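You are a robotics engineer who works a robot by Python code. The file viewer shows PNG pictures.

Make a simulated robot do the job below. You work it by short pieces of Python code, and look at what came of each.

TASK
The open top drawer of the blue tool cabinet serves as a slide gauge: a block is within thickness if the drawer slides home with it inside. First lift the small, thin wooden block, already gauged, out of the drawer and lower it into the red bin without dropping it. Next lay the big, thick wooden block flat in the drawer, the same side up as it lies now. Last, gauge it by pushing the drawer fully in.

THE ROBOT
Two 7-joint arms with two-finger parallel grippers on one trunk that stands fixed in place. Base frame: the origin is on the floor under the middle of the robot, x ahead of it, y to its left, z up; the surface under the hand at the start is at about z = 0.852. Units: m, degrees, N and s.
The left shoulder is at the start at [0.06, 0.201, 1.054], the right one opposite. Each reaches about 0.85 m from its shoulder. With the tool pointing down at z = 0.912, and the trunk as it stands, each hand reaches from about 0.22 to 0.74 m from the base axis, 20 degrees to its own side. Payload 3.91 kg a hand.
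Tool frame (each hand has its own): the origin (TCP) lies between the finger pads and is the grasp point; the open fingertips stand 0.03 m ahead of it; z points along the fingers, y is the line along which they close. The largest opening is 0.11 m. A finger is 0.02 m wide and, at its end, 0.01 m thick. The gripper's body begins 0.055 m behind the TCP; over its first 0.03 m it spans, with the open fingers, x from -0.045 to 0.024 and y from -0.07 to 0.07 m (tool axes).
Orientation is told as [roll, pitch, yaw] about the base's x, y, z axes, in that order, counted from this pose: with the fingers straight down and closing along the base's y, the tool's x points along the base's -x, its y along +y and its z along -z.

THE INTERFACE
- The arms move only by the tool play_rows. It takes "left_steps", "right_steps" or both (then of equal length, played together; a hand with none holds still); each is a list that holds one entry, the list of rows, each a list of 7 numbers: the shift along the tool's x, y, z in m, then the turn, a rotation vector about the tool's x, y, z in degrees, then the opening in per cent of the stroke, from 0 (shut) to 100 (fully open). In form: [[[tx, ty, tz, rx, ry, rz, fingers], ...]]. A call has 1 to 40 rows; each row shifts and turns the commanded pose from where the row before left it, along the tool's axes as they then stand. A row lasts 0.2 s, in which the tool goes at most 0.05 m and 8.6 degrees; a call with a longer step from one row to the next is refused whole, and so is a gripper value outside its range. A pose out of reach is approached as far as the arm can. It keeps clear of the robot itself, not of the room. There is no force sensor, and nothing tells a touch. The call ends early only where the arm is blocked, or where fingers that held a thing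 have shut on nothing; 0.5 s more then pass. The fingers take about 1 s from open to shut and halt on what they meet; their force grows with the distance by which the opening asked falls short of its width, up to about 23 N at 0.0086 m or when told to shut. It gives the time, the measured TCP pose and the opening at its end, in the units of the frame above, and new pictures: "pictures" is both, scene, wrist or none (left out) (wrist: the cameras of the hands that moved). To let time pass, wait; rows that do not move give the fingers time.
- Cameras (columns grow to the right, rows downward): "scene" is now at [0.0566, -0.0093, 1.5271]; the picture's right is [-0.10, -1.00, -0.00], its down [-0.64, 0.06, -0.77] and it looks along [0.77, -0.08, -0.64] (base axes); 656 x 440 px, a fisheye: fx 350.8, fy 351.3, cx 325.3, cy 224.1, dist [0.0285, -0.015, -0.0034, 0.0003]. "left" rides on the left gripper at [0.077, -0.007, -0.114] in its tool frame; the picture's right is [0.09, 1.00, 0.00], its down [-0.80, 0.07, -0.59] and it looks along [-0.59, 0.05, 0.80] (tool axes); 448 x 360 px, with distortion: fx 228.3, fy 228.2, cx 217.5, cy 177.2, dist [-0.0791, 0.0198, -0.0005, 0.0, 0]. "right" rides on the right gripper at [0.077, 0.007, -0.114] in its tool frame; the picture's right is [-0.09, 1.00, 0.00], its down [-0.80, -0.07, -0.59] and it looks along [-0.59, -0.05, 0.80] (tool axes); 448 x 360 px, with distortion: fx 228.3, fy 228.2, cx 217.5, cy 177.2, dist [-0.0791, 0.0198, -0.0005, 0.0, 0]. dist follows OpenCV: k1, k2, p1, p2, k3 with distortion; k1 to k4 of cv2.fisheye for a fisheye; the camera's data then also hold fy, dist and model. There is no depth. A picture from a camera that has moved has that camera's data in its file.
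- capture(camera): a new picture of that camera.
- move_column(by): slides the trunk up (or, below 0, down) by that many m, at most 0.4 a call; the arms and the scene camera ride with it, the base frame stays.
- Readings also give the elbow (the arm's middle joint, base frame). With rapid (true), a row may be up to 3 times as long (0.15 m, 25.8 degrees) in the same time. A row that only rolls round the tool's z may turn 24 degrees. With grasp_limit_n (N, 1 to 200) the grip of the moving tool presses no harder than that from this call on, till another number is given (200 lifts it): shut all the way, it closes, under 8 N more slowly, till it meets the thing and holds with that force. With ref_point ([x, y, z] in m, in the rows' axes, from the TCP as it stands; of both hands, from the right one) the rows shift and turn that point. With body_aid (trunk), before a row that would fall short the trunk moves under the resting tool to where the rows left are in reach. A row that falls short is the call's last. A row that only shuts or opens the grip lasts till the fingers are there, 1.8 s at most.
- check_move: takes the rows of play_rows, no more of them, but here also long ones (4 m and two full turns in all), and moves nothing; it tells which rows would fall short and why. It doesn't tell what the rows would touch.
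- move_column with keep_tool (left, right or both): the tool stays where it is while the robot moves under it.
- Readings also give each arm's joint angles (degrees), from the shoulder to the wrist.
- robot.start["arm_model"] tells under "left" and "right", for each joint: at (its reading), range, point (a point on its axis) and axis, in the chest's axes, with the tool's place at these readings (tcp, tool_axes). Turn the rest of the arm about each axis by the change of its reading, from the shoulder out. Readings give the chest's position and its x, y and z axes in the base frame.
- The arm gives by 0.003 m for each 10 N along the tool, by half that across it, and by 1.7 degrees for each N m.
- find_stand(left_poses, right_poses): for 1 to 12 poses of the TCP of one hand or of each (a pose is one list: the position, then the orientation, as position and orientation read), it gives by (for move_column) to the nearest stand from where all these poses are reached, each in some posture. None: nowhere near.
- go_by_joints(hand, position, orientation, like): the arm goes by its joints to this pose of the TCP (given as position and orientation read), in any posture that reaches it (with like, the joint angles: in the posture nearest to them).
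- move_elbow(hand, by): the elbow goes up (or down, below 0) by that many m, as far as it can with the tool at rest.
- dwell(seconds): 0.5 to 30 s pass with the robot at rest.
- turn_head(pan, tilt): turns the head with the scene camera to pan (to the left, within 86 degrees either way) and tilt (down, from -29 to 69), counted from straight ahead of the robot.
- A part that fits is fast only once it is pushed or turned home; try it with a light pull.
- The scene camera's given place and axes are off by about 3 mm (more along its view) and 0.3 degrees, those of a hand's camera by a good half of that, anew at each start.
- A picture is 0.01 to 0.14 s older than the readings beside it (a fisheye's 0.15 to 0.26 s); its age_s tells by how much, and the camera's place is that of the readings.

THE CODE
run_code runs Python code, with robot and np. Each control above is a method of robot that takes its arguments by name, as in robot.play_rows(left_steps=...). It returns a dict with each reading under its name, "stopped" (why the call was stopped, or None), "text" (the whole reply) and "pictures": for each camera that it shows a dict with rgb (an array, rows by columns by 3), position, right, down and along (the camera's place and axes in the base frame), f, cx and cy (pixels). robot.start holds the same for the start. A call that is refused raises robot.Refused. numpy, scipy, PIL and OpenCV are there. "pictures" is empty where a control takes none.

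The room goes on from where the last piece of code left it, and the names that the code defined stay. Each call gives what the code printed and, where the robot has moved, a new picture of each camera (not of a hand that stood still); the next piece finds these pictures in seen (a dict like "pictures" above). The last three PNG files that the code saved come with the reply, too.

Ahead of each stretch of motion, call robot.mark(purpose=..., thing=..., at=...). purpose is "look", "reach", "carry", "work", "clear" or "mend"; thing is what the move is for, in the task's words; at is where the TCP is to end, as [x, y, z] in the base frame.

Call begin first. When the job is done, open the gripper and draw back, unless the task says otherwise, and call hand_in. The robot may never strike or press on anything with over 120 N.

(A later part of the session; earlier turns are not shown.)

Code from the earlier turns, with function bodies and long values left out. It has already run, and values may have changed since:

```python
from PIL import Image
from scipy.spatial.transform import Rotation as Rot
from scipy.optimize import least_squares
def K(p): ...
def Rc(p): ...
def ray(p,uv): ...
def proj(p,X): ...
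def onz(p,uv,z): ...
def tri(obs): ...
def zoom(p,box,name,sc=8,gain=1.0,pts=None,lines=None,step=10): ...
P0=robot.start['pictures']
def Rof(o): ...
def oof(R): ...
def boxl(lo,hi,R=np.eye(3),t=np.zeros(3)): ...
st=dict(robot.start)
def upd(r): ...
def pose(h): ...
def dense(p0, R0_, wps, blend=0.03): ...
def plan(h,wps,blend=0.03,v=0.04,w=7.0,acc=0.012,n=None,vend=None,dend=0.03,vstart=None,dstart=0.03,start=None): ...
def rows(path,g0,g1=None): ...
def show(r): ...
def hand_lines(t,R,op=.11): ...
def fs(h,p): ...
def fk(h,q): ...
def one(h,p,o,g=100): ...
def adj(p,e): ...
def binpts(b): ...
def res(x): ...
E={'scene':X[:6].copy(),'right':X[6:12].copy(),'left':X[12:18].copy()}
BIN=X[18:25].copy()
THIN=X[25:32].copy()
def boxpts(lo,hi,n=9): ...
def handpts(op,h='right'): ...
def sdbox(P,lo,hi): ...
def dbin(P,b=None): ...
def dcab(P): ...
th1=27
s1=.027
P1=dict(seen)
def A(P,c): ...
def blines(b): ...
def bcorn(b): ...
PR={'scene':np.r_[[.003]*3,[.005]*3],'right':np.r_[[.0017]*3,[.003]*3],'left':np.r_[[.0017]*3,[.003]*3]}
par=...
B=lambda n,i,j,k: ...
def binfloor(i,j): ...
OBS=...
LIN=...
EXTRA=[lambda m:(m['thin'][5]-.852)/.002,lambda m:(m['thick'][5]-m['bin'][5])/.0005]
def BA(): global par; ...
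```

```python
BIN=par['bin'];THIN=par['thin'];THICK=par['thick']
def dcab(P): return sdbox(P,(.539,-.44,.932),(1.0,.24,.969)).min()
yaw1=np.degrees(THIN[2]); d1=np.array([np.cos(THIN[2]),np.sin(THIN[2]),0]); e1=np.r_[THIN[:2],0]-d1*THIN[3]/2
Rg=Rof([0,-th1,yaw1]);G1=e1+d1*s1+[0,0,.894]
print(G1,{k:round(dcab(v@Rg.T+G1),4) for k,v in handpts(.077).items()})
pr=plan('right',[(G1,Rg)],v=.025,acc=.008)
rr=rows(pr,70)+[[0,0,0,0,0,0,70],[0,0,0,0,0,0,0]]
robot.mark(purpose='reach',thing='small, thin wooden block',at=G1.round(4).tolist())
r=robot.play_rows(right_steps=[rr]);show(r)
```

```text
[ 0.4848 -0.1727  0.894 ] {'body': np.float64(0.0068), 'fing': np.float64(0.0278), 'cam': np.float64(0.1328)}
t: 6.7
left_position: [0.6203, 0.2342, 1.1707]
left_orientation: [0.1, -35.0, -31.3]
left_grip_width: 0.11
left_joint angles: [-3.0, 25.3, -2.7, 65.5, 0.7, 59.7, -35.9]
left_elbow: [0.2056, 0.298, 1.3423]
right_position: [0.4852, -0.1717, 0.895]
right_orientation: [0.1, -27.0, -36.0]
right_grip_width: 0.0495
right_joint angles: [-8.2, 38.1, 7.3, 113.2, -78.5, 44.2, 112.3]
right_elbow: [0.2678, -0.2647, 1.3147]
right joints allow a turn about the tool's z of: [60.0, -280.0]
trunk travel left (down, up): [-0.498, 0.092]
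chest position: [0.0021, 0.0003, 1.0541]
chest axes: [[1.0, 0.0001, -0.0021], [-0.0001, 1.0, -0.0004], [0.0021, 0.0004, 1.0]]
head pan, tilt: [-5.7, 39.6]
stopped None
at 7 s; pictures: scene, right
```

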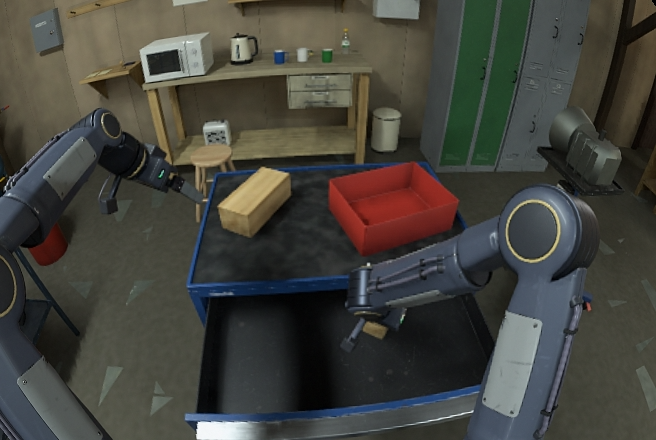

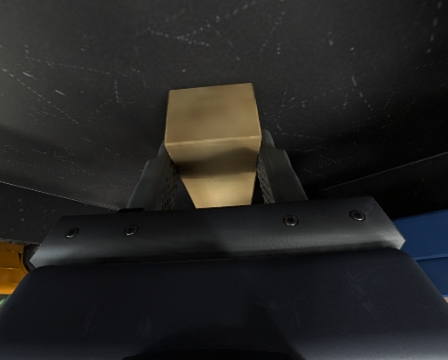

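```python
P2=dict(seen)
pG,RG=pose('right')
thin_t=(np.vstack([np.linspace(a,b,15) for a,b in blines(THIN)])-pG)@RG
H=handpts(.05);Ho=handpts(.07)
zplace=par['bf'][0]+pG[2]-THIN[5]
best=[]
for yaw in (-52,-56,-60):
    R=Rof([0,-th1,yaw])
    for x in np.arange(.705,.74,.004):
        for y in np.arange(-.235,-.195,.004):
            p=np.array([x,y,zplace]);w=np.linalg.norm(p-R[:,2]*.205-[.06,-.201,1.054])
            cs=[dbin(H['body']@R.T+p),dbin(Ho['fing']@R.T+p),dbin(thin_t@R.T+p),dbin(H['cam']@R.T+p)]
            if w<.625: best.append((round(min(cs),4),yaw,x,y,w,*cs))
best.sort(reverse=True);print(np.array(best[:5]))
_,yawB,xB,yB=best[0][:4];RB=Rof([0,-th1,yawB]);PB=np.array([xB,yB,zplace])
def ddr(P): return min(sdbox(P,lo,hi).min() for lo,hi in [((.228,-.42,.84),(.277,.22,.932)),((.27,-.41,.84),(.7,-.395,.925)),((.27,.195,.84),(.7,.21,.925))])
def clear(path,parts,fns):
    for k,v in parts.items(): print(k,{f.__name__:round(float(min(f(v@R.T+p) for p,R in path)),4) for f in fns})
above=PB+[-.008,.004,.105]
wps=[(pG+[-.075,0,.02],Rof([0,-th1,-38])),(np.array([.415,-.18,1.05]),Rof([0,-th1,-44])),(np.array([.52,-.19,1.135]),Rof([0,-th1,-49])),(above+[-.02,0,.02],RB),(above,RB)]
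pr=plan('right',wps,blend=[.025,.06,.06,.015],vstart=.015,dstart=.02);print(len(pr))
clear(plan('right',wps,blend=[.025,.06,.06,.015],n=150),{**H,'blk':thin_t},[dcab,dbin,ddr])
rr=rows(pr,0);print(robot.check_move(right_steps=[rr])['text'],np.linalg.norm(above-RB[:,2]*.205-[.06,-.201,1.054]))
```

```text
[[  0.0174 -52.       0.721   -0.211    0.622    0.0174   0.033    0.0346   0.0236]
 [  0.0166 -56.       0.717   -0.207    0.6241   0.0166   0.0316   0.0442   0.031 ]
 [  0.0165 -52.       0.721   -0.207    0.6224   0.0165   0.0341   0.0334   0.027 ]
 [  0.0162 -52.       0.721   -0.215    0.6216   0.0162   0.0318   0.0357   0.0201]
 [  0.0155 -56.       0.717   -0.211    0.6236   0.0155   0.0304   0.0453   0.0275]]
18
body {'dcab': 0.0064, 'dbin': 0.0721, 'ddr': 0.0702}
fing {'dcab': 0.0346, 'dbin': 0.0507, 'ddr': 0.0935}
cam {'dcab': 0.1323, 'dbin': 0.1175, 'ddr': 0.052}
blk {'dcab': 0.0235, 'dbin': 0.0372, 'ddr': 0.097}
every row is in reach 0.6460061524169534
at 7 s; pictures: scene
```

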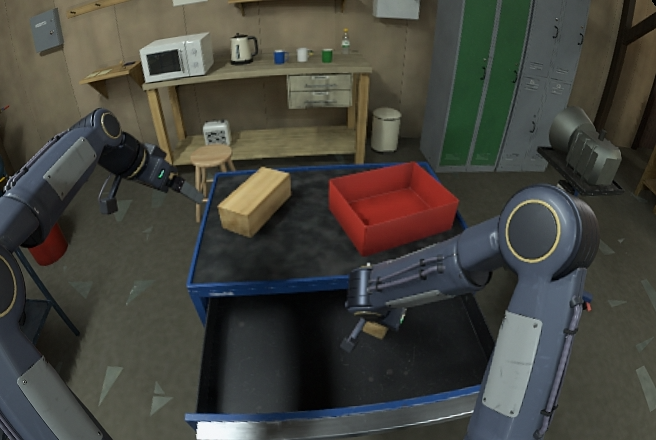

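```python
above=np.array([.709,-.211,1.06])
wps=[(pG+[-.075,0,.02],Rof([0,-th1,-38])),(np.array([.415,-.18,1.045]),Rof([0,-th1,-44])),(np.array([.52,-.19,1.13]),Rof([0,-th1,-49])),(np.array([.69,-.208,1.13]),RB),(above,RB)]
bl=[.025,.06,.06,.035]
pr=plan('right',wps,blend=bl,vstart=.015,dstart=.02);print(len(pr),max(np.linalg.norm(p-R[:,2]*.205-[.06,-.201,1.054]) for p,R in pr))
fine=plan('right',wps,blend=bl,n=150)
clear(fine,{**H,'blk':thin_t},[dcab,dbin,ddr])
assert min(dbin(thin_t@R.T+p) for p,R in fine)>.018
rr=rows(pr,0);c=robot.check_move(right_steps=[rr])['text'];print(c);assert 'every row' in c
robot.mark(purpose='carry',thing='small, thin wooden block',at=PB.round(4).tolist())
r=robot.play_rows(right_steps=[rr]);show(r)
```

```text
19 0.6269723425158928
body {'dcab': 0.0064, 'dbin': 0.048, 'ddr': 0.0702}
fing {'dcab': 0.0346, 'dbin': 0.0385, 'ddr': 0.0935}
cam {'dcab': 0.1323, 'dbin': 0.067, 'ddr': 0.052}
blk {'dcab': 0.0226, 'dbin': 0.0328, 'ddr': 0.097}
every row is in reach
t: 10.5
left_position: [0.6202, 0.2338, 1.1705]
left_orientation: [0.1, -35.0, -31.3]
left_grip_width: 0.11
left_joint angles: [-3.1, 25.1, -2.7, 65.8, 0.7, 59.6, -35.9]
left_elbow: [0.2027, 0.2979, 1.3457]
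right_position: [0.7082, -0.2121, 1.0593]
right_orientation: [0.3, -26.8, -51.7]
right_grip_width: 0.0495
right_joint angles: [-9.0, 58.8, 9.5, 35.0, -52.2, 80.8, 68.1]
right_elbow: [0.3449, -0.2204, 1.2353]
right joints allow a turn about the tool's z of: [110.0, -240.0]
trunk travel left (down, up): [-0.498, 0.092]
chest position: [0.0032, 0.0001, 1.0542]
chest axes: [[1.0, 0.0, -0.0028], [0.0, 1.0, -0.0003], [0.0028, 0.0003, 1.0]]
head pan, tilt: [-5.7, 39.6]
stopped None
at 11 s; pictures: scene, right
```

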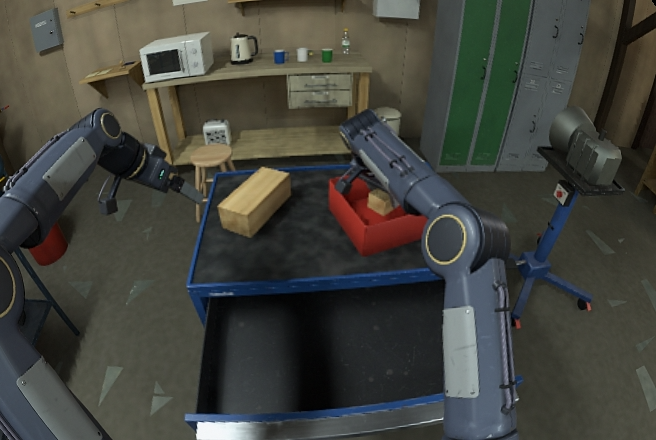

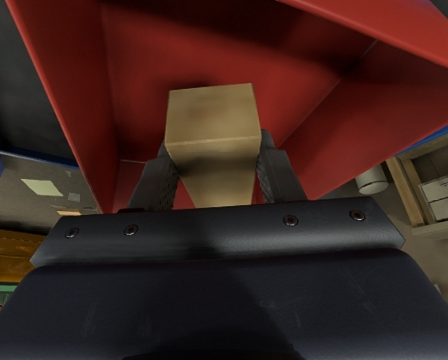

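```python
P3=dict(seen)
fl=np.array([binfloor(i,j)(par) for i in(-1,1) for j in (-1,1)])
print(proj(A(P3,'right'),fl))
zoom(A(P3,'right'),(330,0,448,90),'a.png',8,2.0,pts=fl)
zoom(A(P3,'right'),(85,120,175,215),'b.png',8,2.0,pts=fl)
zoom(A(P3,'right'),(0,0,448,230),'c.png',3,2.0,lines=blines(BIN),step=40)
```

```text
[[  69.5663 -172.7842]
 [ 414.1917   -3.4344]
 [ 119.3732  160.2894]
 [ 252.1403  174.1252]]
at 11 s; pictures: a.png, b.png, c.png
```

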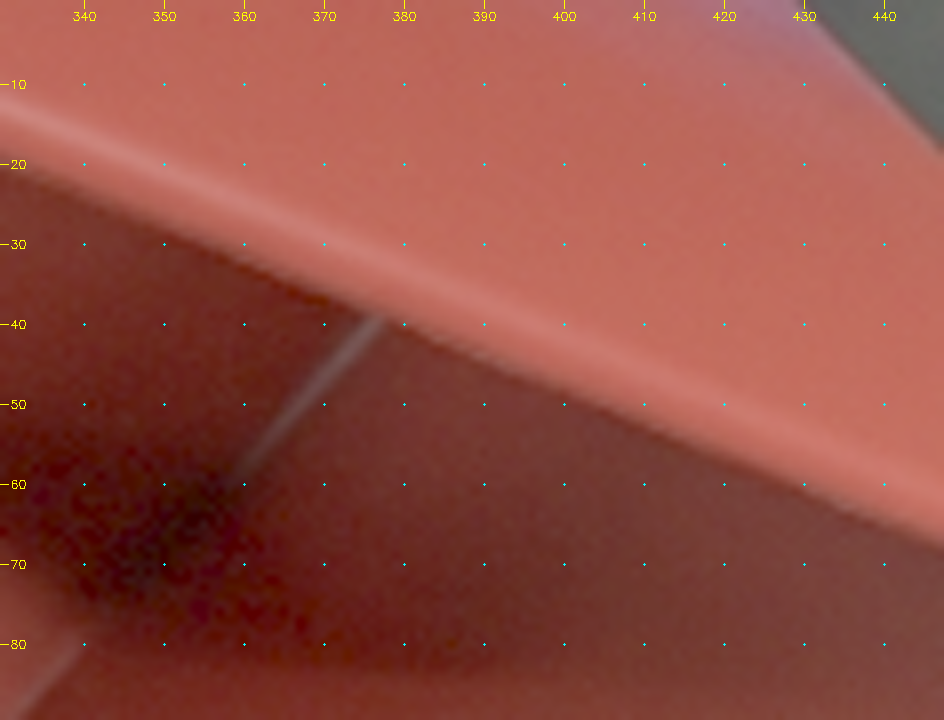

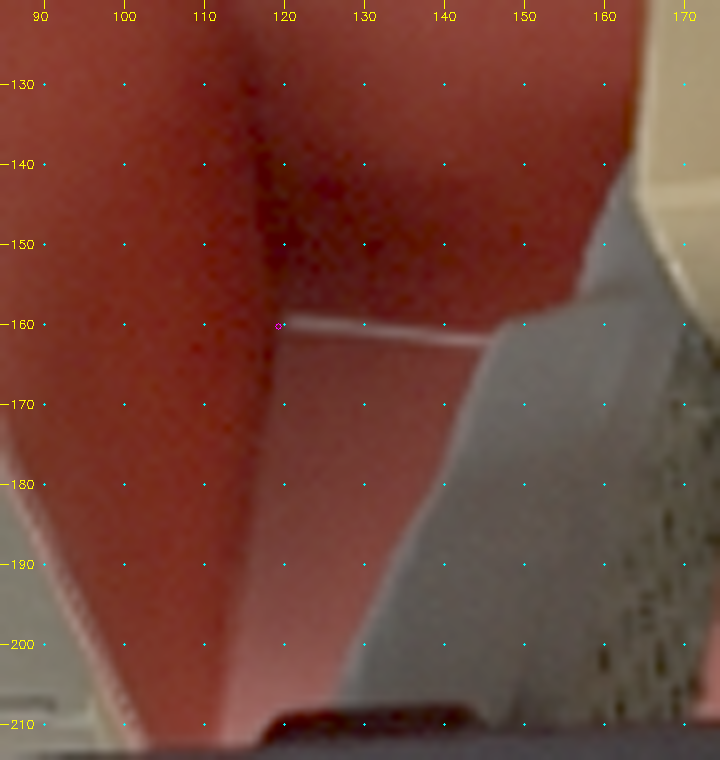

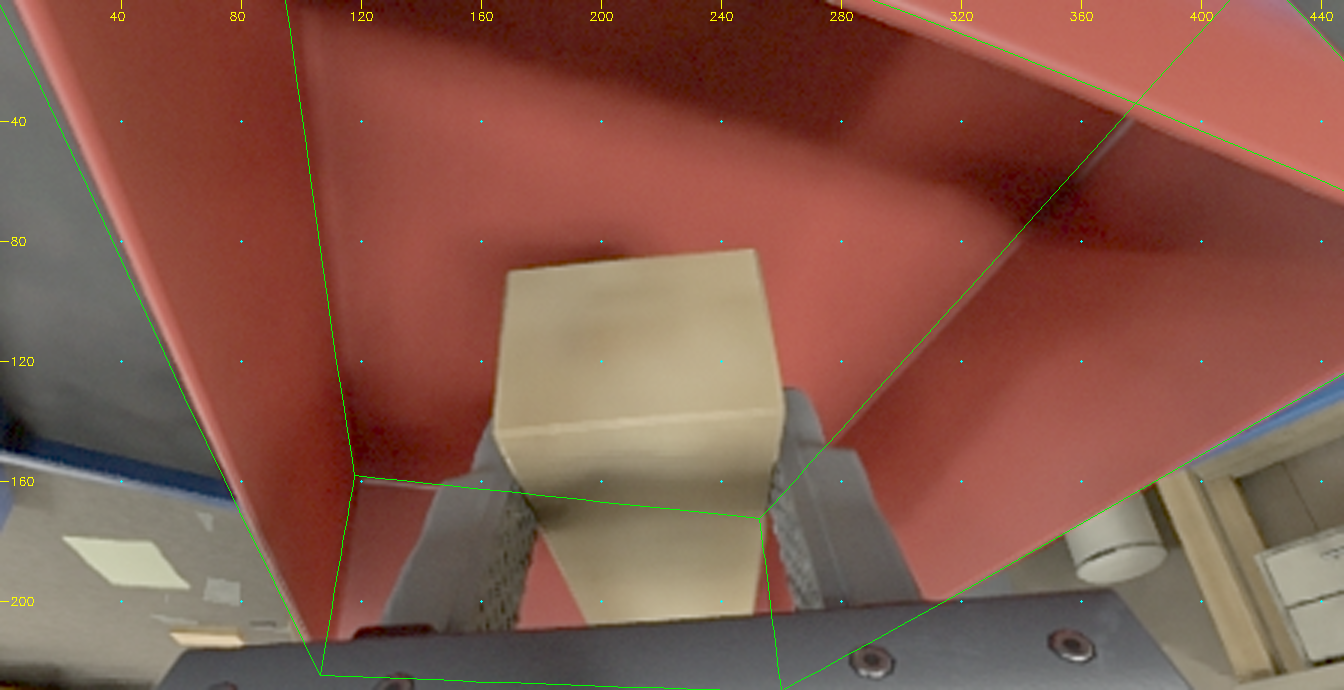

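```python
tgt=PB+[.002,0,-.002]
pr=plan('right',[(tgt+[0,0,.02],RB),(tgt,RB)],v=.025,acc=.008,vend=.007,dend=.012,blend=.01)
rr=rows(pr,0)
robot.mark(purpose='carry',thing='small, thin wooden block',at=tgt.round(4).tolist())
r=robot.play_rows(right_steps=[rr],pictures='wrist');show(r);print(tgt)
Image.fromarray(r['pictures']['right']['rgb']).save('a.png')
if r['stopped'] is None and abs(st['right_position'][2]-tgt[2])<.004:
    robot.mark(purpose='clear',thing='small, thin wooden block',at=tgt.round(4).tolist())
    r=robot.play_rows(right_steps=[[[0,0,0,0,0,0,66]]]);show(r)
```

```text
t: 12.2
left_position: [0.6198, 0.2339, 1.1708]
left_orientation: [0.1, -35.0, -31.3]
left_grip_width: 0.11
left_joint angles: [-3.1, 25.1, -2.7, 65.8, 0.7, 59.5, -35.9]
left_elbow: [0.2027, 0.2979, 1.3457]
right_position: [0.7253, -0.21, 1.0064]
right_orientation: [0.1, -27.0, -52.1]
right_grip_width: 0.0495
right_joint angles: [-7.8, 64.4, 8.2, 33.2, -52.2, 76.8, 69.7]
right_elbow: [0.3639, -0.2119, 1.2049]
right joints allow a turn about the tool's z of: [100.0, -240.0]
trunk travel left (down, up): [-0.498, 0.092]
chest position: [0.0028, 0.0002, 1.0543]
chest axes: [[1.0, 0.0, -0.0024], [0.0, 1.0, -0.0004], [0.0024, 0.0004, 1.0]]
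head pan, tilt: [-5.7, 39.6]
stopped None
[ 0.723 -0.211  1.005]
t: 13.1
left_position: [0.6201, 0.2339, 1.1706]
left_orientation: [0.1, -35.0, -31.3]
left_grip_width: 0.11
left_joint angles: [-3.1, 25.1, -2.7, 65.8, 0.7, 59.6, -35.9]
left_elbow: [0.2027, 0.2979, 1.3457]
right_position: [0.7242, -0.2099, 1.0038]
right_orientation: [-0.4, -27.3, -52.0]
right_grip_width: 0.0729
right_joint angles: [-7.9, 64.4, 7.9, 33.6, -52.5, 76.8, 70.1]
right_elbow: [0.3607, -0.2109, 1.2077]
right joints allow a turn about the tool's z of: [100.0, -240.0]
trunk travel left (down, up): [-0.498, 0.092]
chest position: [0.003, 0.0002, 1.0542]
chest axes: [[1.0, 0.0, -0.0026], [0.0, 1.0, -0.0004], [0.0026, 0.0004, 1.0]]
head pan, tilt: [-5.7, 39.6]
stopped None
at 13 s; pictures: scene, right, a.png
```

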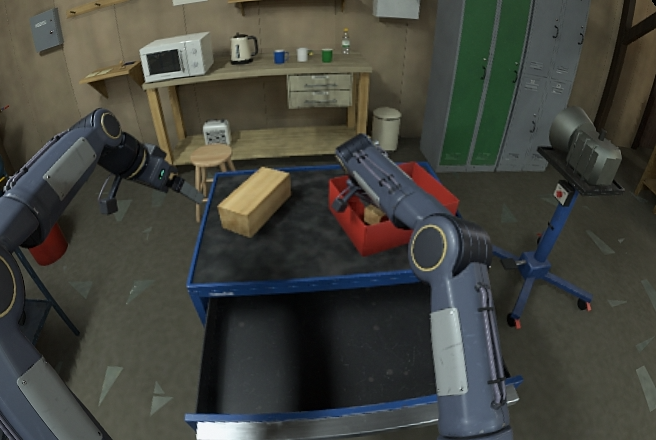

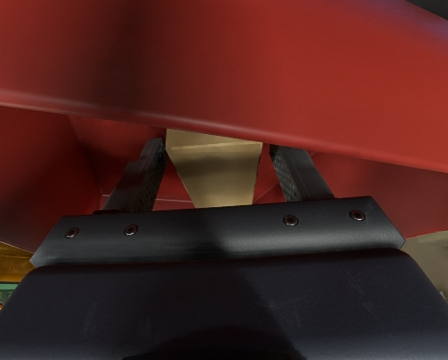

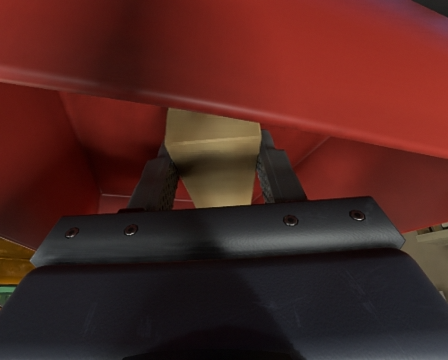

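```python
th2=42;yaw2=np.degrees(THICK[2]);d2=np.array([np.cos(THICK[2]),np.sin(THICK[2]),0])
R2=Rof([0,-th2,yaw2]);G2=np.r_[THICK[:2],1.011]-d2*.004
def dthick(P):
    cx,cy,a,Lb,Wb,z0,z1=THICK;return sdbox((P-[cx,cy,0])@Rot.from_euler('z',a).as_matrix(),(-Lb/2,-Wb/2,z0),(Lb/2,Wb/2,z1)).min()
HL=handpts(.11,'left')
wl=[(G2-R2[:,2]*.10,R2),(G2,R2)]
pl=plan('left',wl,blend=.04,vend=.015,dend=.04)
clear(plan('left',wl,blend=.04,n=80),HL,[dthick,dcab,dbin]);print(G2,np.linalg.norm(G2-R2[:,2]*.205-[.062,.201,1.054]))
pR,RR=pose('right');Rp=Rof([0,0,0]);standR=np.array([.23,-.2,1.07])
wr=[(pR+[-.008,0,.06],RB),(np.array([.675,-.205,1.135]),RB),(np.array([.5,-.205,1.135]),Rof([0,-18,-33])),(standR,Rp)]
pr=plan('right',wr,blend=[.02,.04,.08],vstart=.02,dstart=.02)
clear(plan('right',wr,blend=[.02,.04,.08],n=120),handpts(.073),[dbin,dcab]);print(len(pl),len(pr))
print(robot.check_move(left_steps=[rows(pl,100)])['text'])
for y in (-.1,-.14,-.18):
  for o in ([0,0,0],[0,-10,0]):
    ex=[pr[-1]]+[(np.array(p),Rof(o)) for p in [(.2,y,1.0),(.195,y,.92),(.3,y,.92),(.4,y,.92),(.505,y,.92)]]
    print(y,o,robot.check_move(right_steps=[rows(pr,66)+rows(ex,0)])['text'])
R3=Rof([0,-th2,-57])
ex=[pl[-1],(G2+[-.03,.01,.05],R2),(np.array([.6,.05,1.06]),Rof([0,-th2,-45])),(np.array([.413,0,1.06]),R3),(np.array([.413,0,.903]),R3)]
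print(robot.check_move(left_steps=[rows(pl,100)+rows(ex,0)])['text'])
```

```text
body {'dthick': 0.006, 'dcab': 0.0668, 'dbin': 0.1446}
fing {'dthick': 0.0096, 'dcab': 0.013, 'dbin': 0.1153}
cam {'dthick': 0.0361, 'dcab': 0.0603, 'dbin': 0.2594}
[0.7989 0.0968 1.011 ] 0.6294882803961891
body {'dbin': 0.0179, 'dcab': 0.0723}
fing {'dbin': 0.0281, 'dcab': 0.0032}
cam {'dbin': 0.0225, 'dcab': 0.0869}
13 19
every row is in reach
-0.1 [0, 0, 0] every row is in reach
-0.1 [0, -10, 0] every row is in reach
-0.14 [0, 0, 0] every row is in reach
-0.14 [0, -10, 0] right hand would fall short: row 20 (row 20: the arm would meet the robot's body; short by 0.058 m and 0.0 degrees; another posture of the arm reaches the last pose; with body_aid the robot looks for a place from which the rows are in reach)
-0.18 [0, 0, 0] right hand would fall short: row 20, 21 (row 20: the arm would meet the robot's body; short by 0.075 m and 0.0 degrees; another posture of the arm reaches the last pose; with body_aid the robot looks for a place from which the rows are in reach)
-0.18 [0, -10, 0] right hand would fall short: row 19, 20, 21 (row 19: the arm would meet the robot's body; short by 0.016 m and 2.0 degrees; another posture of the arm reaches the last pose; with body_aid the robot looks for a place from which the rows are in reach)
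every row is in reach
at 13 s; pictures: scene
```

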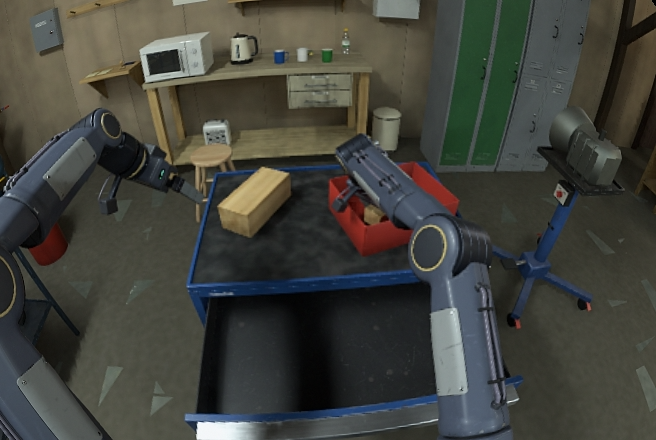

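```python
standR=np.array([.24,-.19,1.07])
for o in ([0,0,0],[0,10,0],[0,15,0],[20,0,0]):
  wr=[(pR+[-.008,0,.06],RB),(np.array([.675,-.205,1.135]),RB),(np.array([.5,-.205,1.135]),Rof([0,-18,-33])),(standR,Rof(o))]
  pr=plan('right',wr,blend=[.02,.04,.08],vstart=.02,dstart=.02)
  for y in (-.06,-.1,-.14):
    out=[]
    for x in (.2,.185,.17,.155):
        ex=[pr[-1]]+[(np.array(p),Rof(o)) for p in [(x,y,.98),(x,y,.92),(.3,y,.92),(.4,y,.92),(.505,y,.92)]]
        t=robot.check_move(right_steps=[rows(pr,66)+rows(ex,0)])['text'];out.append('ok' if 'every' in t else t[28:90])
    print(o,y,out)
```

```text
[0, 0, 0] -0.06 ['ok', 'ok', " row 21, 22 (row 21: the arm would meet the robot's body; shor", " row 21, 22 (row 21: the arm would meet the robot's body; shor"]
[0, 0, 0] -0.1 ['ok', 'ok', " row 21, 22, 23 (row 21: the arm would meet the robot's body; ", " row 20, 21, 22 (row 20: the arm would meet the robot's body; "]
[0, 0, 0] -0.14 ['ok', " row 20 (row 20: the arm would meet the robot's body; short by", " row 20 (row 20: the arm would meet the robot's body; short by", " row 20, 21 (row 20: the arm would meet the robot's body; shor"]
[0, 10, 0] -0.06 ['ok', 'ok', " row 20 (row 20: the arm would meet the robot's body; short by", " row 20, 21, 22, 23 (row 20: the arm would meet the robot's bo"]
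[0, 10, 0] -0.1 ['ok', 'ok', " row 20 (row 20: the arm would meet the robot's body; short by", " row 20, 21 (row 20: the arm would meet the robot's body; shor"]
[0, 10, 0] -0.14 ['ok', 'ok', " row 20 (row 20: the arm would meet the robot's body; short by", " row 20 (row 20: the arm would meet the robot's body; short by"]
[0, 15, 0] -0.06 ['ok', 'ok', " row 20 (row 20: the arm would meet the robot's body; short by", " row 20, 21, 22 (row 20: the arm would meet the robot's body; "]
[0, 15, 0] -0.1 ['ok', 'ok', " row 20 (row 20: the arm would meet the robot's body; short by", " row 20, 21, 22 (row 20: the arm would meet the robot's body; "]
[0, 15, 0] -0.14 ['ok', 'ok', " row 20 (row 20: the arm would meet the robot's body; short by", " row 20 (row 20: the arm would meet the robot's body; short by"]
[20, 0, 0] -0.06 ['ok', " row 20 (row 20: the arm would meet the robot's body; short by", ' row 20, 21 (row 20: joint 4 at its end (1 is at the shoulder)', ' row 20, 21 (row 20: joint 4 at its end (1 is at the shoulder)']
[20, 0, 0] -0.1 [" row 20 (row 20: the arm would meet the robot's body; short by", ' row 20 (row 20: joint 4 at its end (1 is at the shoulder); sh', ' row 20 (row 20: joint 4 at its end (1 is at the shoulder); sh', ' row 20, 21 (row 20: joint 4 at its end (1 is at the shoulder)']
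[20, 0, 0] -0.14 [" row 19, 20 (row 19: the arm would meet the robot's body; shor", " row 19, 20, 21 (row 19: the arm would meet the robot's body; ", " row 19, 20, 21 (row 19: the arm would meet the robot's body; ", " row 19, 20, 21 (row 19: the arm would meet the robot's body; "]
at 13 s; pictures: scene
```

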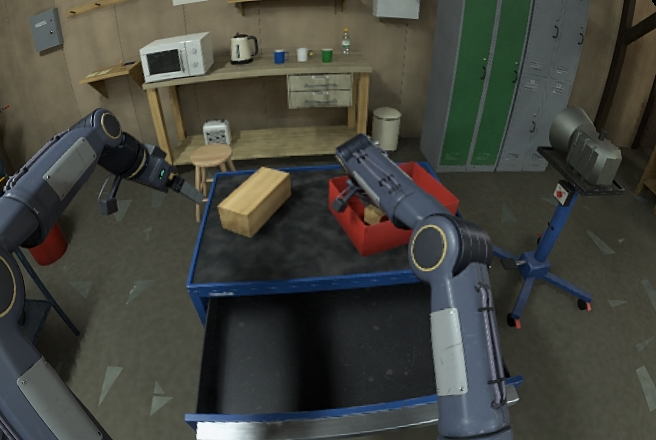

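```python
standR=np.array([.25,-.17,1.08])
wr=[(pR+[-.008,0,.06],RB),(np.array([.675,-.205,1.135]),RB),(np.array([.5,-.195,1.13]),Rof([0,-18,-33])),(standR,Rp)]
pr=plan('right',wr,blend=[.02,.04,.08],vstart=.02,dstart=.02)
pl=plan('left',wl,blend=.04,vend=.015,dend=.04)
rr=rows(pr,66);rl=rows(pl,100);rl=[[0,0,0,0,0,0,100]]*(len(rr)-len(rl))+rl
c=robot.check_move(right_steps=[rr],left_steps=[rl])['text'];print(c,len(rr));assert 'every row' in c
robot.mark(purpose='reach',thing='big, thick wooden block',at=G2.round(4).tolist())
r=robot.play_rows(right_steps=[rr],left_steps=[rl]);show(r);print(G2,yaw2)
```

```text
every row is in reach 18
t: 17.8
left_position: [0.7999, 0.0976, 1.0117]
left_orientation: [0.1, -41.9, -30.7]
left_grip_width: 0.11
left_joint angles: [-6.7, 67.8, -1.0, 28.5, 1.1, 48.3, -31.0]
left_elbow: [0.3718, 0.2106, 1.187]
right_position: [0.2496, -0.1694, 1.0795]
right_orientation: [0.0, -0.1, -0.1]
right_grip_width: 0.0729
right_joint angles: [-3.0, -12.9, 23.0, 125.2, -13.5, 75.6, 29.6]
right_elbow: [-0.014, -0.3186, 1.3647]
left joints allow a turn about the tool's z of: [150.0, -210.0]
right joints allow a turn about the tool's z of: [180.0, -210.0]
trunk travel left (down, up): [-0.498, 0.092]
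chest position: [0.001, -0.0003, 1.0533]
chest axes: [[1.0, 0.0, -0.0019], [0.0, 1.0, 0.0002], [0.0019, -0.0002, 1.0]]
head pan, tilt: [-5.7, 39.6]
stopped None
[0.7989 0.0968 1.011 ] -30.70807566378343
at 18 s; pictures: scene, right, left
```

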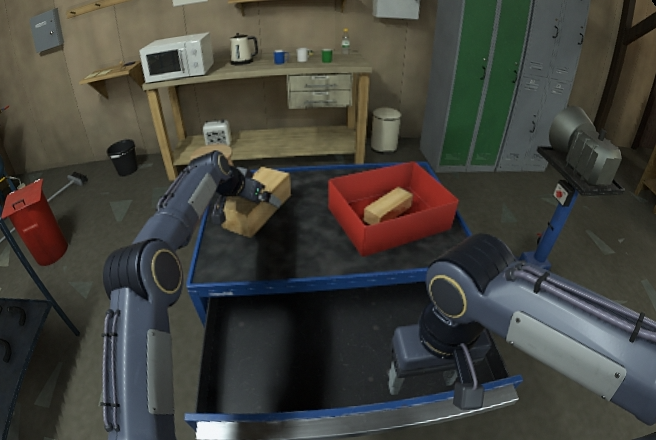

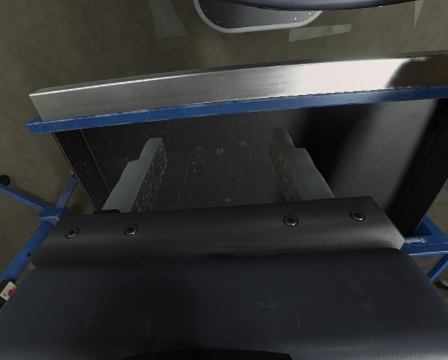

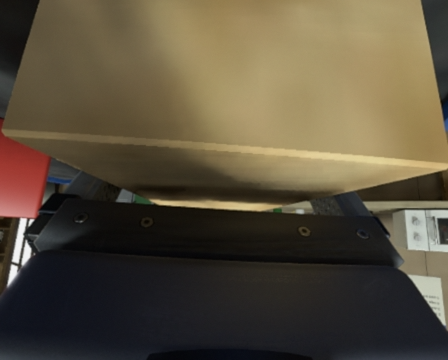

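```python
P4=dict(seen)
zoom(A(P4,'left'),(0,0,448,280),'a.png',3,1.3,lines=blines(THICK),step=40)
zoom(A(P4,'right'),(15,70,115,150),'b.png',10,1.5)
zoom(A(P0,'scene'),(480,360,535,415),'c.png',16,1.5,step=5)
```

```text
at 18 s; pictures: a.png, b.png, c.png
```

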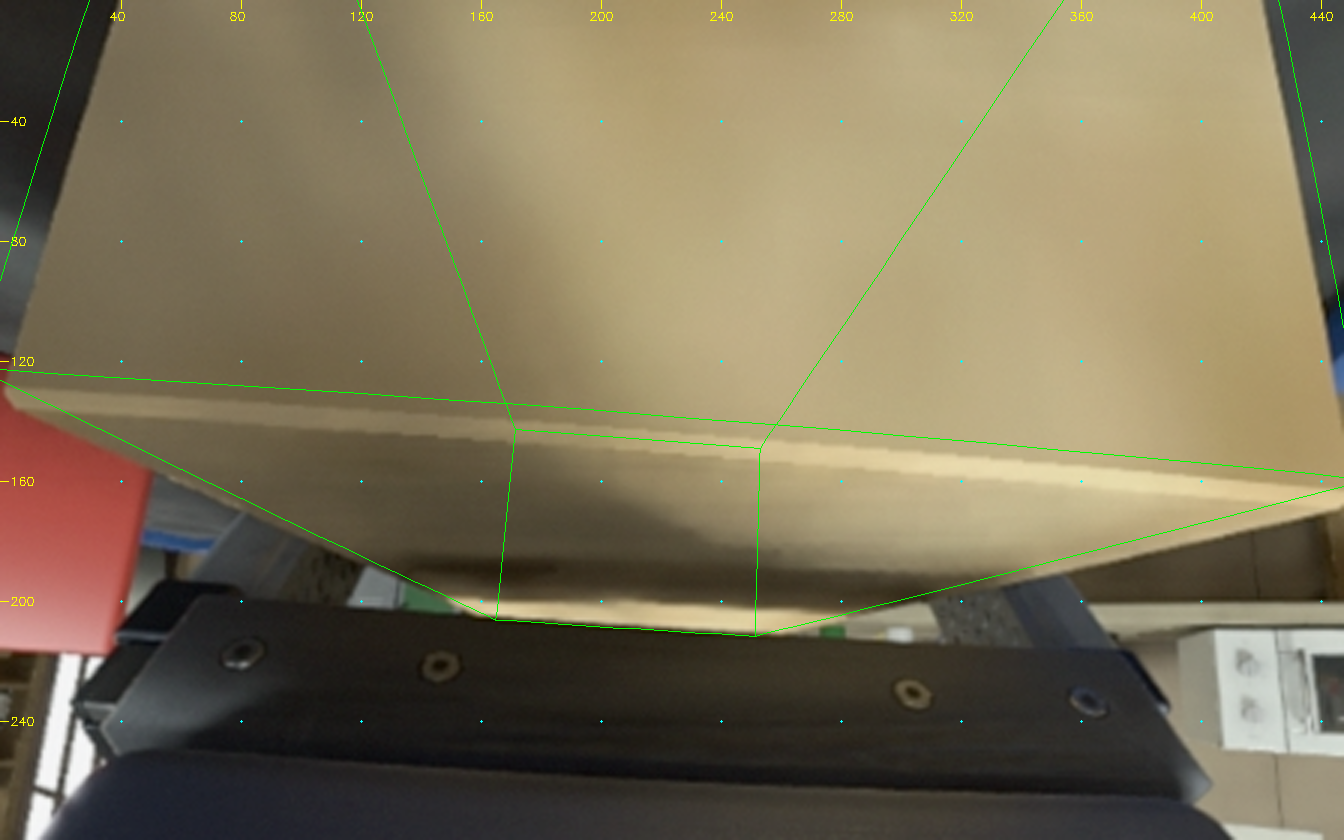

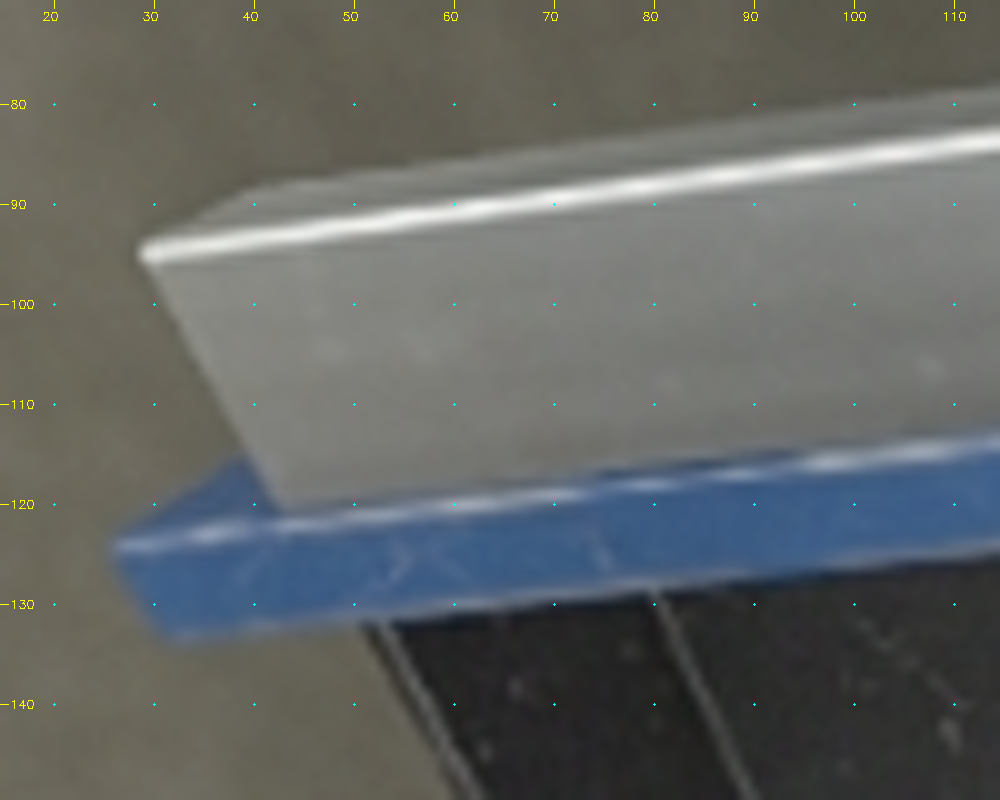

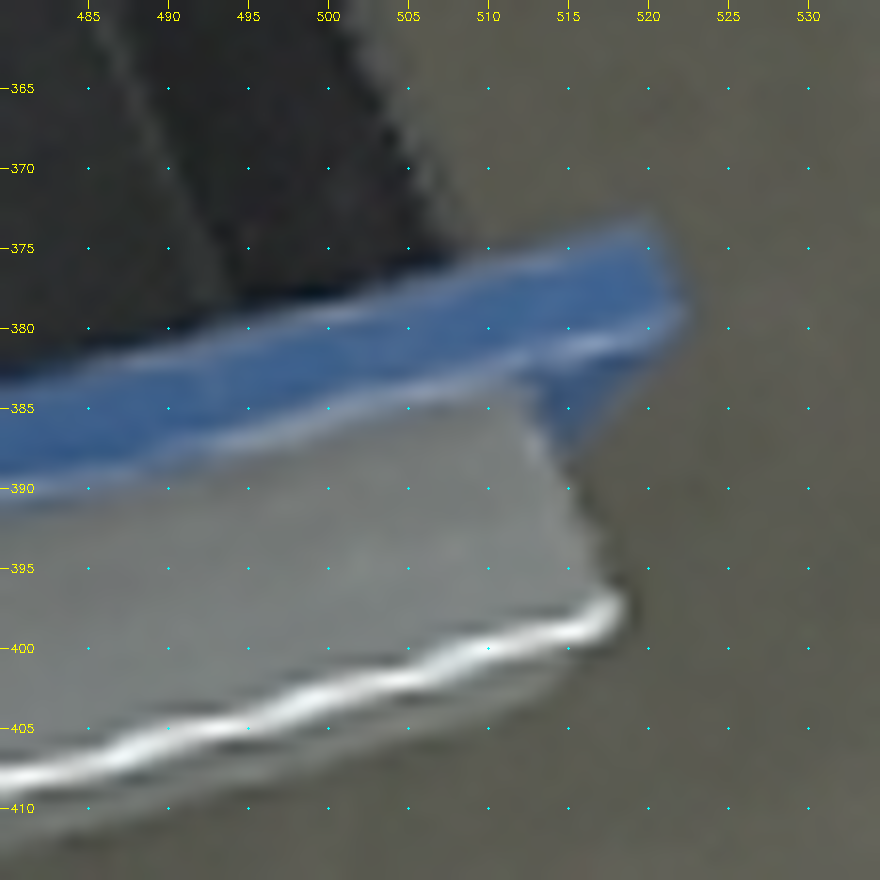

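```python
a,b=A(P0,'scene'),A(P4,'right')
print('handle top outer',tri([(a,(518.3,398)),(b,(28.3,94.5))]))
print('handle bot outer',tri([(a,(513.7,403)),(b,(39.5,88.3))]))
print('handle root',tri([(a,(512,383)),(b,(43,121))]))
print('front outer',tri([(a,(522.7,379.7)),(b,(25,124))]));print('front inner',tri([(a,(520,373)),(b,(31,134.3))]))
robot.mark(purpose='reach',thing='big, thick wooden block',at=G2.round(4).tolist())
r=robot.play_rows(left_steps=[[[0,0,0,0,0,0,0]]],pictures='wrist');show(r)
P5=r['pictures'];Image.fromarray(P5['left']['rgb']).save('a.png')
pG2,RG2=pose('left')
assert .084<st['left_grip_width']<.094
robot.mark(purpose='carry',thing='big, thick wooden block',at=[.413,0,.903])
pl=plan('left',[(pG2+[-.005,0,.025],R2),(pG2+[-.03,-.005,.048],R2)],v=.02,acc=.006,blend=.015)
r=robot.play_rows(left_steps=[rows(pl,0)]);show(r)
```

```text
handle top outer (array([ 0.2271, -0.3975,  0.9202]), [[-0.0, 0.1], [-0.0, 0.1]])
handle bot outer (array([ 0.2263, -0.3983,  0.8963]), [[-0.0, 0.1], [-0.0, 0.2]])
handle root (array([ 0.2615, -0.3967,  0.9205]), [[-0.0, -0.1], [-0.0, -0.1]])
front outer (array([ 0.2616, -0.4217,  0.9228]), [[-0.0, -0.2], [-0.1, -0.3]])
front inner (array([ 0.2767, -0.4215,  0.9234]), [[-0.0, -0.0], [-0.0, -0.1]])
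t: 19.1
left_position: [0.7994, 0.0992, 1.0115]
left_orientation: [0.0, -41.8, -30.7]
left_grip_width: 0.0898
left_joint angles: [-6.7, 68.2, -1.0, 27.6, 1.1, 49.0, -31.0]
left_elbow: [0.3715, 0.2092, 1.1816]
right_position: [0.2495, -0.1697, 1.0794]
right_orientation: [0.1, -0.1, -0.1]
right_grip_width: 0.0729
right_joint angles: [-3.0, -12.9, 23.0, 125.2, -13.5, 75.6, 29.6]
right_elbow: [-0.014, -0.3186, 1.3647]
left joints allow a turn about the tool's z of: [150.0, -210.0]
trunk travel left (down, up): [-0.498, 0.092]
chest position: [0.0008, -0.0006, 1.0533]
chest axes: [[1.0, -0.0001, -0.0017], [0.0001, 1.0, 0.0004], [0.0017, -0.0004, 1.0]]
head pan, tilt: [-5.7, 39.6]
stopped None
t: 20.9
left_position: [0.7691, 0.0938, 1.0577]
left_orientation: [0.0, -41.9, -30.8]
left_grip_width: 0.0898
left_joint angles: [-9.3, 57.6, -1.9, 40.6, 0.2, 46.4, -28.5]
left_elbow: [0.341, 0.2205, 1.243]
right_position: [0.2519, -0.1696, 1.0802]
right_orientation: [0.0, -0.1, -0.1]
right_grip_width: 0.0729
right_joint angles: [-3.0, -12.8, 23.0, 125.2, -13.5, 75.5, 29.7]
right_elbow: [-0.014, -0.3186, 1.3647]
left joints allow a turn about the tool's z of: [160.0, -220.0]
trunk travel left (down, up): [-0.498, 0.092]
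chest position: [0.0015, -0.0003, 1.0533]
chest axes: [[1.0, 0.0, -0.0024], [0.0, 1.0, 0.0002], [0.0024, -0.0002, 1.0]]
head pan, tilt: [-5.7, 39.6]
stopped None
at 21 s; pictures: scene, left, a.png
```

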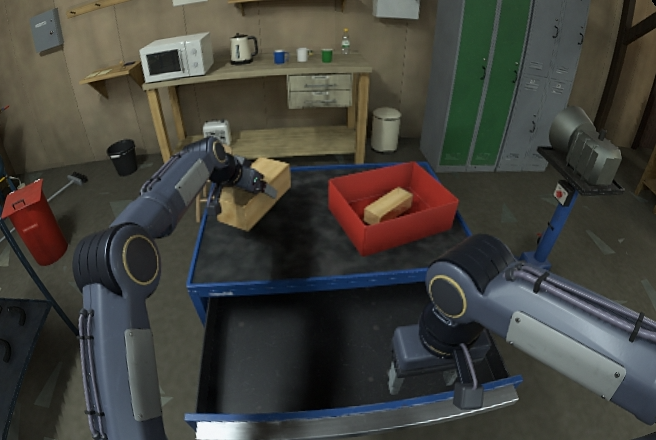

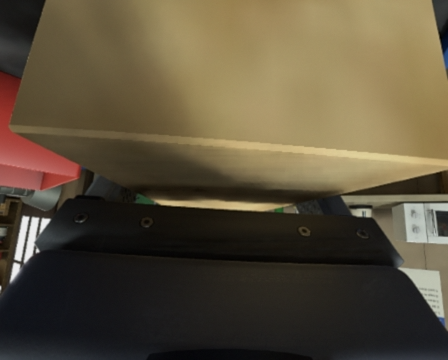

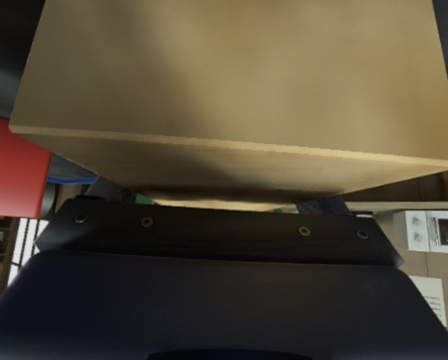

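```python
thick_t=(np.vstack([np.linspace(a,b,21) for a,b in blines(THICK)])-pG2)@RG2
HL=handpts(.09,'left');R3=Rof([0,-th2,-57])
PD=np.array([.415,-.005,.8525+pG2[2]-THICK[5]])
pRs,RRs=pose('right')
def dright(P): return sdbox((P-pRs)@RRs,(-.05,-.07,-.26),(.11,.07,.03)).min()
wl=[(np.array([.415,-.005,1.06]),R3),(PD+[0,0,.018],R3)]
fine=plan('left',wl,blend=.05,n=150)
clear(fine,{**HL,'blk':thick_t},[dcab,dbin,ddr,dright]);clear([(PD,R3)],{**handpts(.11,'left'),'blk':thick_t},[dcab,ddr])
assert min(dcab(thick_t@R.T+p) for p,R in fine)>.02 and ddr(HL['cam']@R3.T+PD)>.015
pl=plan('left',wl,blend=.05,v=.035,acc=.007);rl=rows(pl,0)
c=robot.check_move(left_steps=[rl])['text'];print(c,len(rl));assert 'every row' in c
robot.mark(purpose='carry',thing='big, thick wooden block',at=PD.round(4).tolist())
r=robot.play_rows(left_steps=[rl]);show(r)
```

```text
body {'dcab': 0.0792, 'dbin': 0.1657, 'ddr': 0.0585, 'dright': 0.0889}
fing {'dcab': 0.0595, 'dbin': 0.1243, 'ddr': 0.0685, 'dright': 0.0908}
cam {'dcab': 0.1073, 'dbin': 0.2695, 'ddr': 0.0338, 'dright': 0.1929}
blk {'dcab': 0.0294, 'dbin': 0.0725, 'ddr': 0.0457, 'dright': 0.0999}
body {'dcab': 0.0757, 'ddr': 0.0506}
fing {'dcab': 0.0652, 'ddr': 0.0551}
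cam {'dcab': 0.1879, 'ddr': 0.0298}
blk {'dcab': 0.0319, 'ddr': 0.0457}
every row is in reach 19
t: 25.1
left_position: [0.4149, -0.0058, 0.9204]
left_orientation: [0.3, -42.3, -56.8]
left_grip_width: 0.0898
left_joint angles: [-5.3, 35.0, 15.7, 126.7, -0.9, -6.8, -43.7]
left_elbow: [0.2519, 0.2828, 1.3233]
right_position: [0.2517, -0.1696, 1.0802]
right_orientation: [0.0, -0.1, -0.1]
right_grip_width: 0.0729
right_joint angles: [-3.0, -12.7, 23.0, 125.1, -13.6, 75.5, 29.7]
right_elbow: [-0.0151, -0.3205, 1.3623]
left joints allow a turn about the tool's z of: [240.0, -330.0]
trunk travel left (down, up): [-0.498, 0.092]
chest position: [0.0005, -0.0003, 1.0533]
chest axes: [[1.0, 0.0, -0.0015], [0.0, 1.0, 0.0002], [0.0015, -0.0002, 1.0]]
head pan, tilt: [-5.7, 39.6]
stopped None
at 25 s; pictures: scene, left
```

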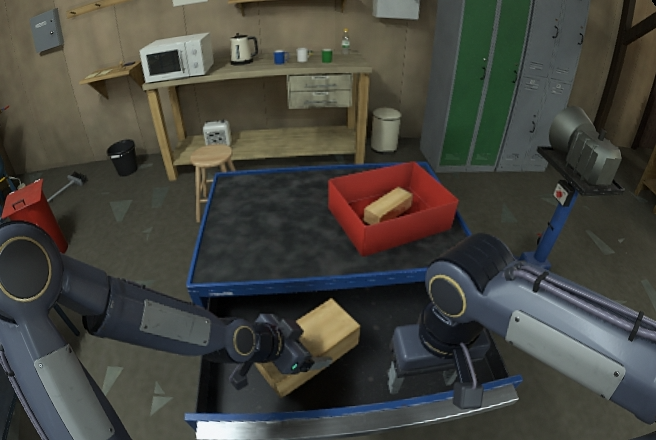

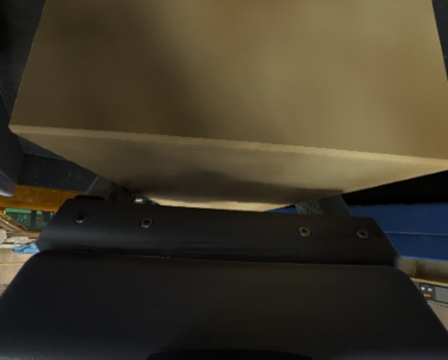

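```python
tgt=PD+[0,0,-.002]
pl=plan('left',[(tgt,R3)],v=.007,acc=.006)
robot.mark(purpose='carry',thing='big, thick wooden block',at=tgt.round(4).tolist())
r=robot.play_rows(left_steps=[rows(pl,0)],pictures='wrist');upd(r);print(tgt,st['left_position'],st['left_orientation'],r['stopped'])
Image.fromarray(r['pictures']['left']['rgb']).save('a.png')
if r['stopped'] is None and abs(st['left_position'][2]-tgt[2])<.005:
    robot.mark(purpose='clear',thing='big, thick wooden block',at=tgt.round(4).tolist())
    r=robot.play_rows(left_steps=[[[0,0,0,0,0,0,100]]]);show(r)
```

```text
[ 0.415 -0.005  0.902] [0.4126, -0.0071, 0.9041] [-0.1, -41.8, -56.9] None
t: 26.9
left_position: [0.4137, -0.0064, 0.9041]
left_orientation: [-0.1, -41.8, -56.9]
left_grip_width: 0.1099
left_joint angles: [-4.2, 37.9, 15.6, 126.4, -2.1, -8.4, -44.3]
left_elbow: [0.2655, 0.2776, 1.3112]
right_position: [0.2518, -0.1696, 1.08]
right_orientation: [0.0, -0.1, -0.1]
right_grip_width: 0.0729
right_joint angles: [-3.0, -12.6, 23.0, 125.1, -13.6, 75.4, 29.7]
right_elbow: [-0.0125, -0.3176, 1.365]
left joints allow a turn about the tool's z of: [230.0, -330.0]
trunk travel left (down, up): [-0.498, 0.092]
chest position: [0.002, 0.0006, 1.0522]
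chest axes: [[1.0, 0.0, -0.0011], [0.0, 1.0, 0.0002], [0.0011, -0.0002, 1.0]]
head pan, tilt: [-5.7, 39.6]
stopped None
at 27 s; pictures: scene, left, a.png
```

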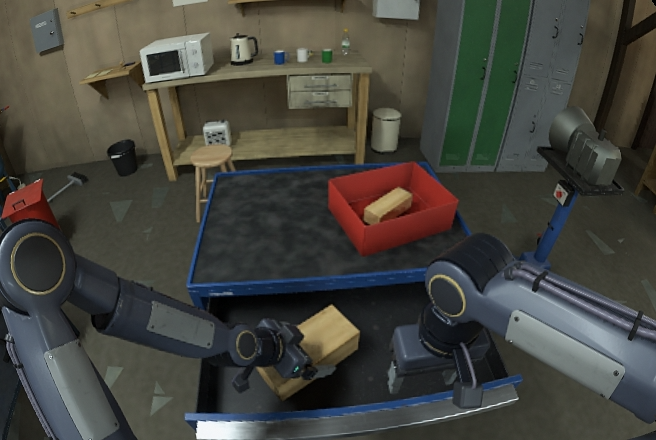

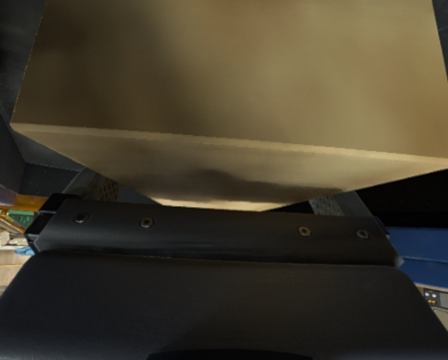

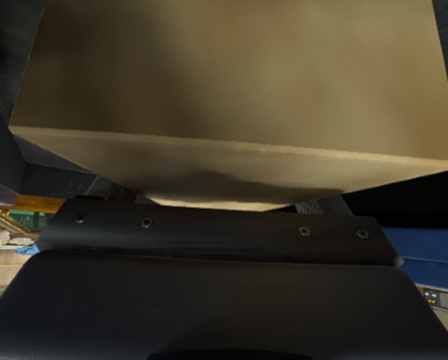

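```python
pL,RL=pose('left');parkL=np.array([.38,.13,1.06])
wl=[(pL-R3[:,2]*.03+[0,0,.05],R3),(parkL,R3)]
pl=plan('left',wl,blend=.025,vstart=.018,dstart=.03)
Bw=thick_t@RL.T+pL
def dblk(P): return sdbox((P-Bw.mean(0))@Rot.from_euler('z',-57,degrees=True).as_matrix(),(-.101,-.045,-.035),(.101,.045,.035)).min()
clear(plan('left',wl,blend=.025,n=80),handpts(.11,'left'),[dblk,dcab,ddr])
prePush=np.array([.2,-.1,.927])
wr=[(np.array([.2,-.1,.99]),Rp),(prePush,Rp)]
pr=plan('right',wr,blend=.025,v=.03,acc=.008)
clear(plan('right',wr,blend=.025,n=80),handpts(.0),[ddr])
rl=rows(pl,100);rr=[[0,0,0,0,0,0,66]]*3+rows(pr,66,0);rl+=[[0,0,0,0,0,0,100]]*(len(rr)-len(rl))
c=robot.check_move(right_steps=[rr],left_steps=[rl])['text'];print(c,len(rr));assert 'every row' in c
robot.mark(purpose='reach',thing='top drawer',at=prePush.tolist())
r=robot.play_rows(right_steps=[rr],left_steps=[rl]);show(r)
print([onz(A(P0,'scene'),uv,.9328) for uv in [(474.3,275.3),(199,296.8)]])
```

```text
body {'dblk': 0.0065, 'dcab': 0.0769, 'ddr': 0.0498}
fing {'dblk': 0.0076, 'dcab': 0.0584, 'ddr': 0.054}
cam {'dblk': 0.0368, 'dcab': 0.1891, 'ddr': 0.028}
body {'ddr': 0.05}
fing {'ddr': 0.018}
cam {'ddr': 0.1474}
every row is in reach 13
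t: 30.7
left_position: [0.3816, 0.1294, 1.0598]
left_orientation: [-0.2, -42.2, -57.0]
left_grip_width: 0.1099
left_joint angles: [38.4, -2.7, 40.6, 126.2, 29.1, 36.4, -79.3]
left_elbow: [0.0497, 0.3074, 1.3747]
right_position: [0.1967, -0.1001, 0.9289]
right_orientation: [0.0, -0.3, -0.3]
right_grip_width: 0.0
right_joint angles: [-12.2, 13.6, 32.7, 146.9, -33.8, 41.3, 74.7]
right_elbow: [0.1378, -0.2994, 1.3672]
left joints allow a turn about the tool's z of: [90.0, -280.0]
right joints allow a turn about the tool's z of: [110.0, -10.0]
trunk travel left (down, up): [-0.498, 0.092]
chest position: [0.0018, 0.001, 1.0521]
chest axes: [[1.0, 0.0, -0.0009], [0.0, 1.0, -0.0002], [0.0009, 0.0002, 1.0]]
head pan, tilt: [-5.7, 39.6]
stopped None
[array([ 0.5371, -0.4145,  0.9328]), array([0.5396, 0.2187, 0.9328])]
at 31 s; pictures: scene, right, left
```

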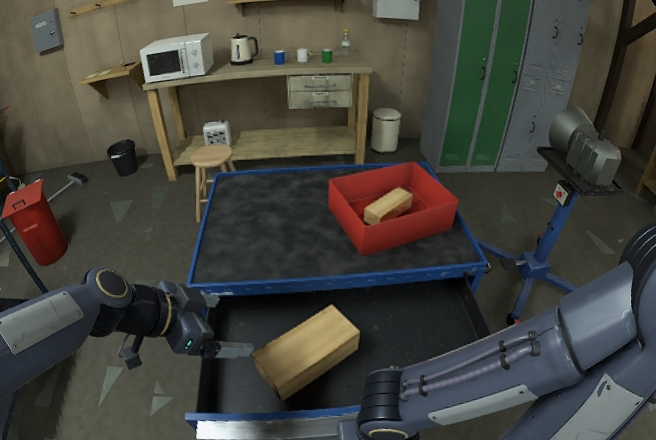

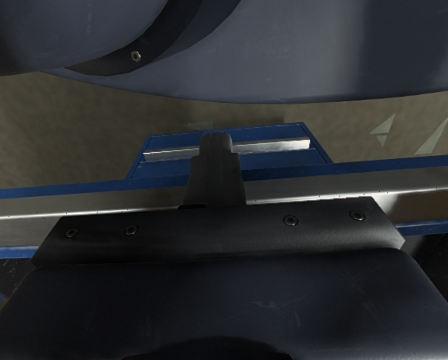

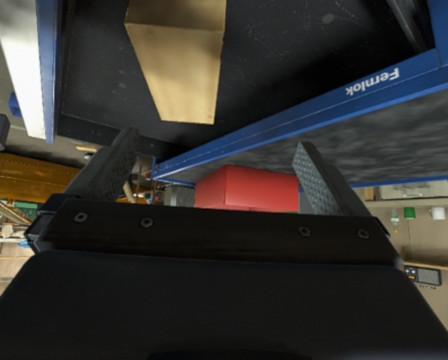

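```python
P6=dict(seen)
zoom(A(P6,'scene'),(240,295,370,410),'a.png',8,1.3)
zoom(A(P6,'left'),(110,0,240,135),'b.png',8,1.3)
zoom(A(P6,'right'),(115,110,345,215),'c.png',6,1.6)
```

```text
at 31 s; pictures: a.png, b.png, c.png
```

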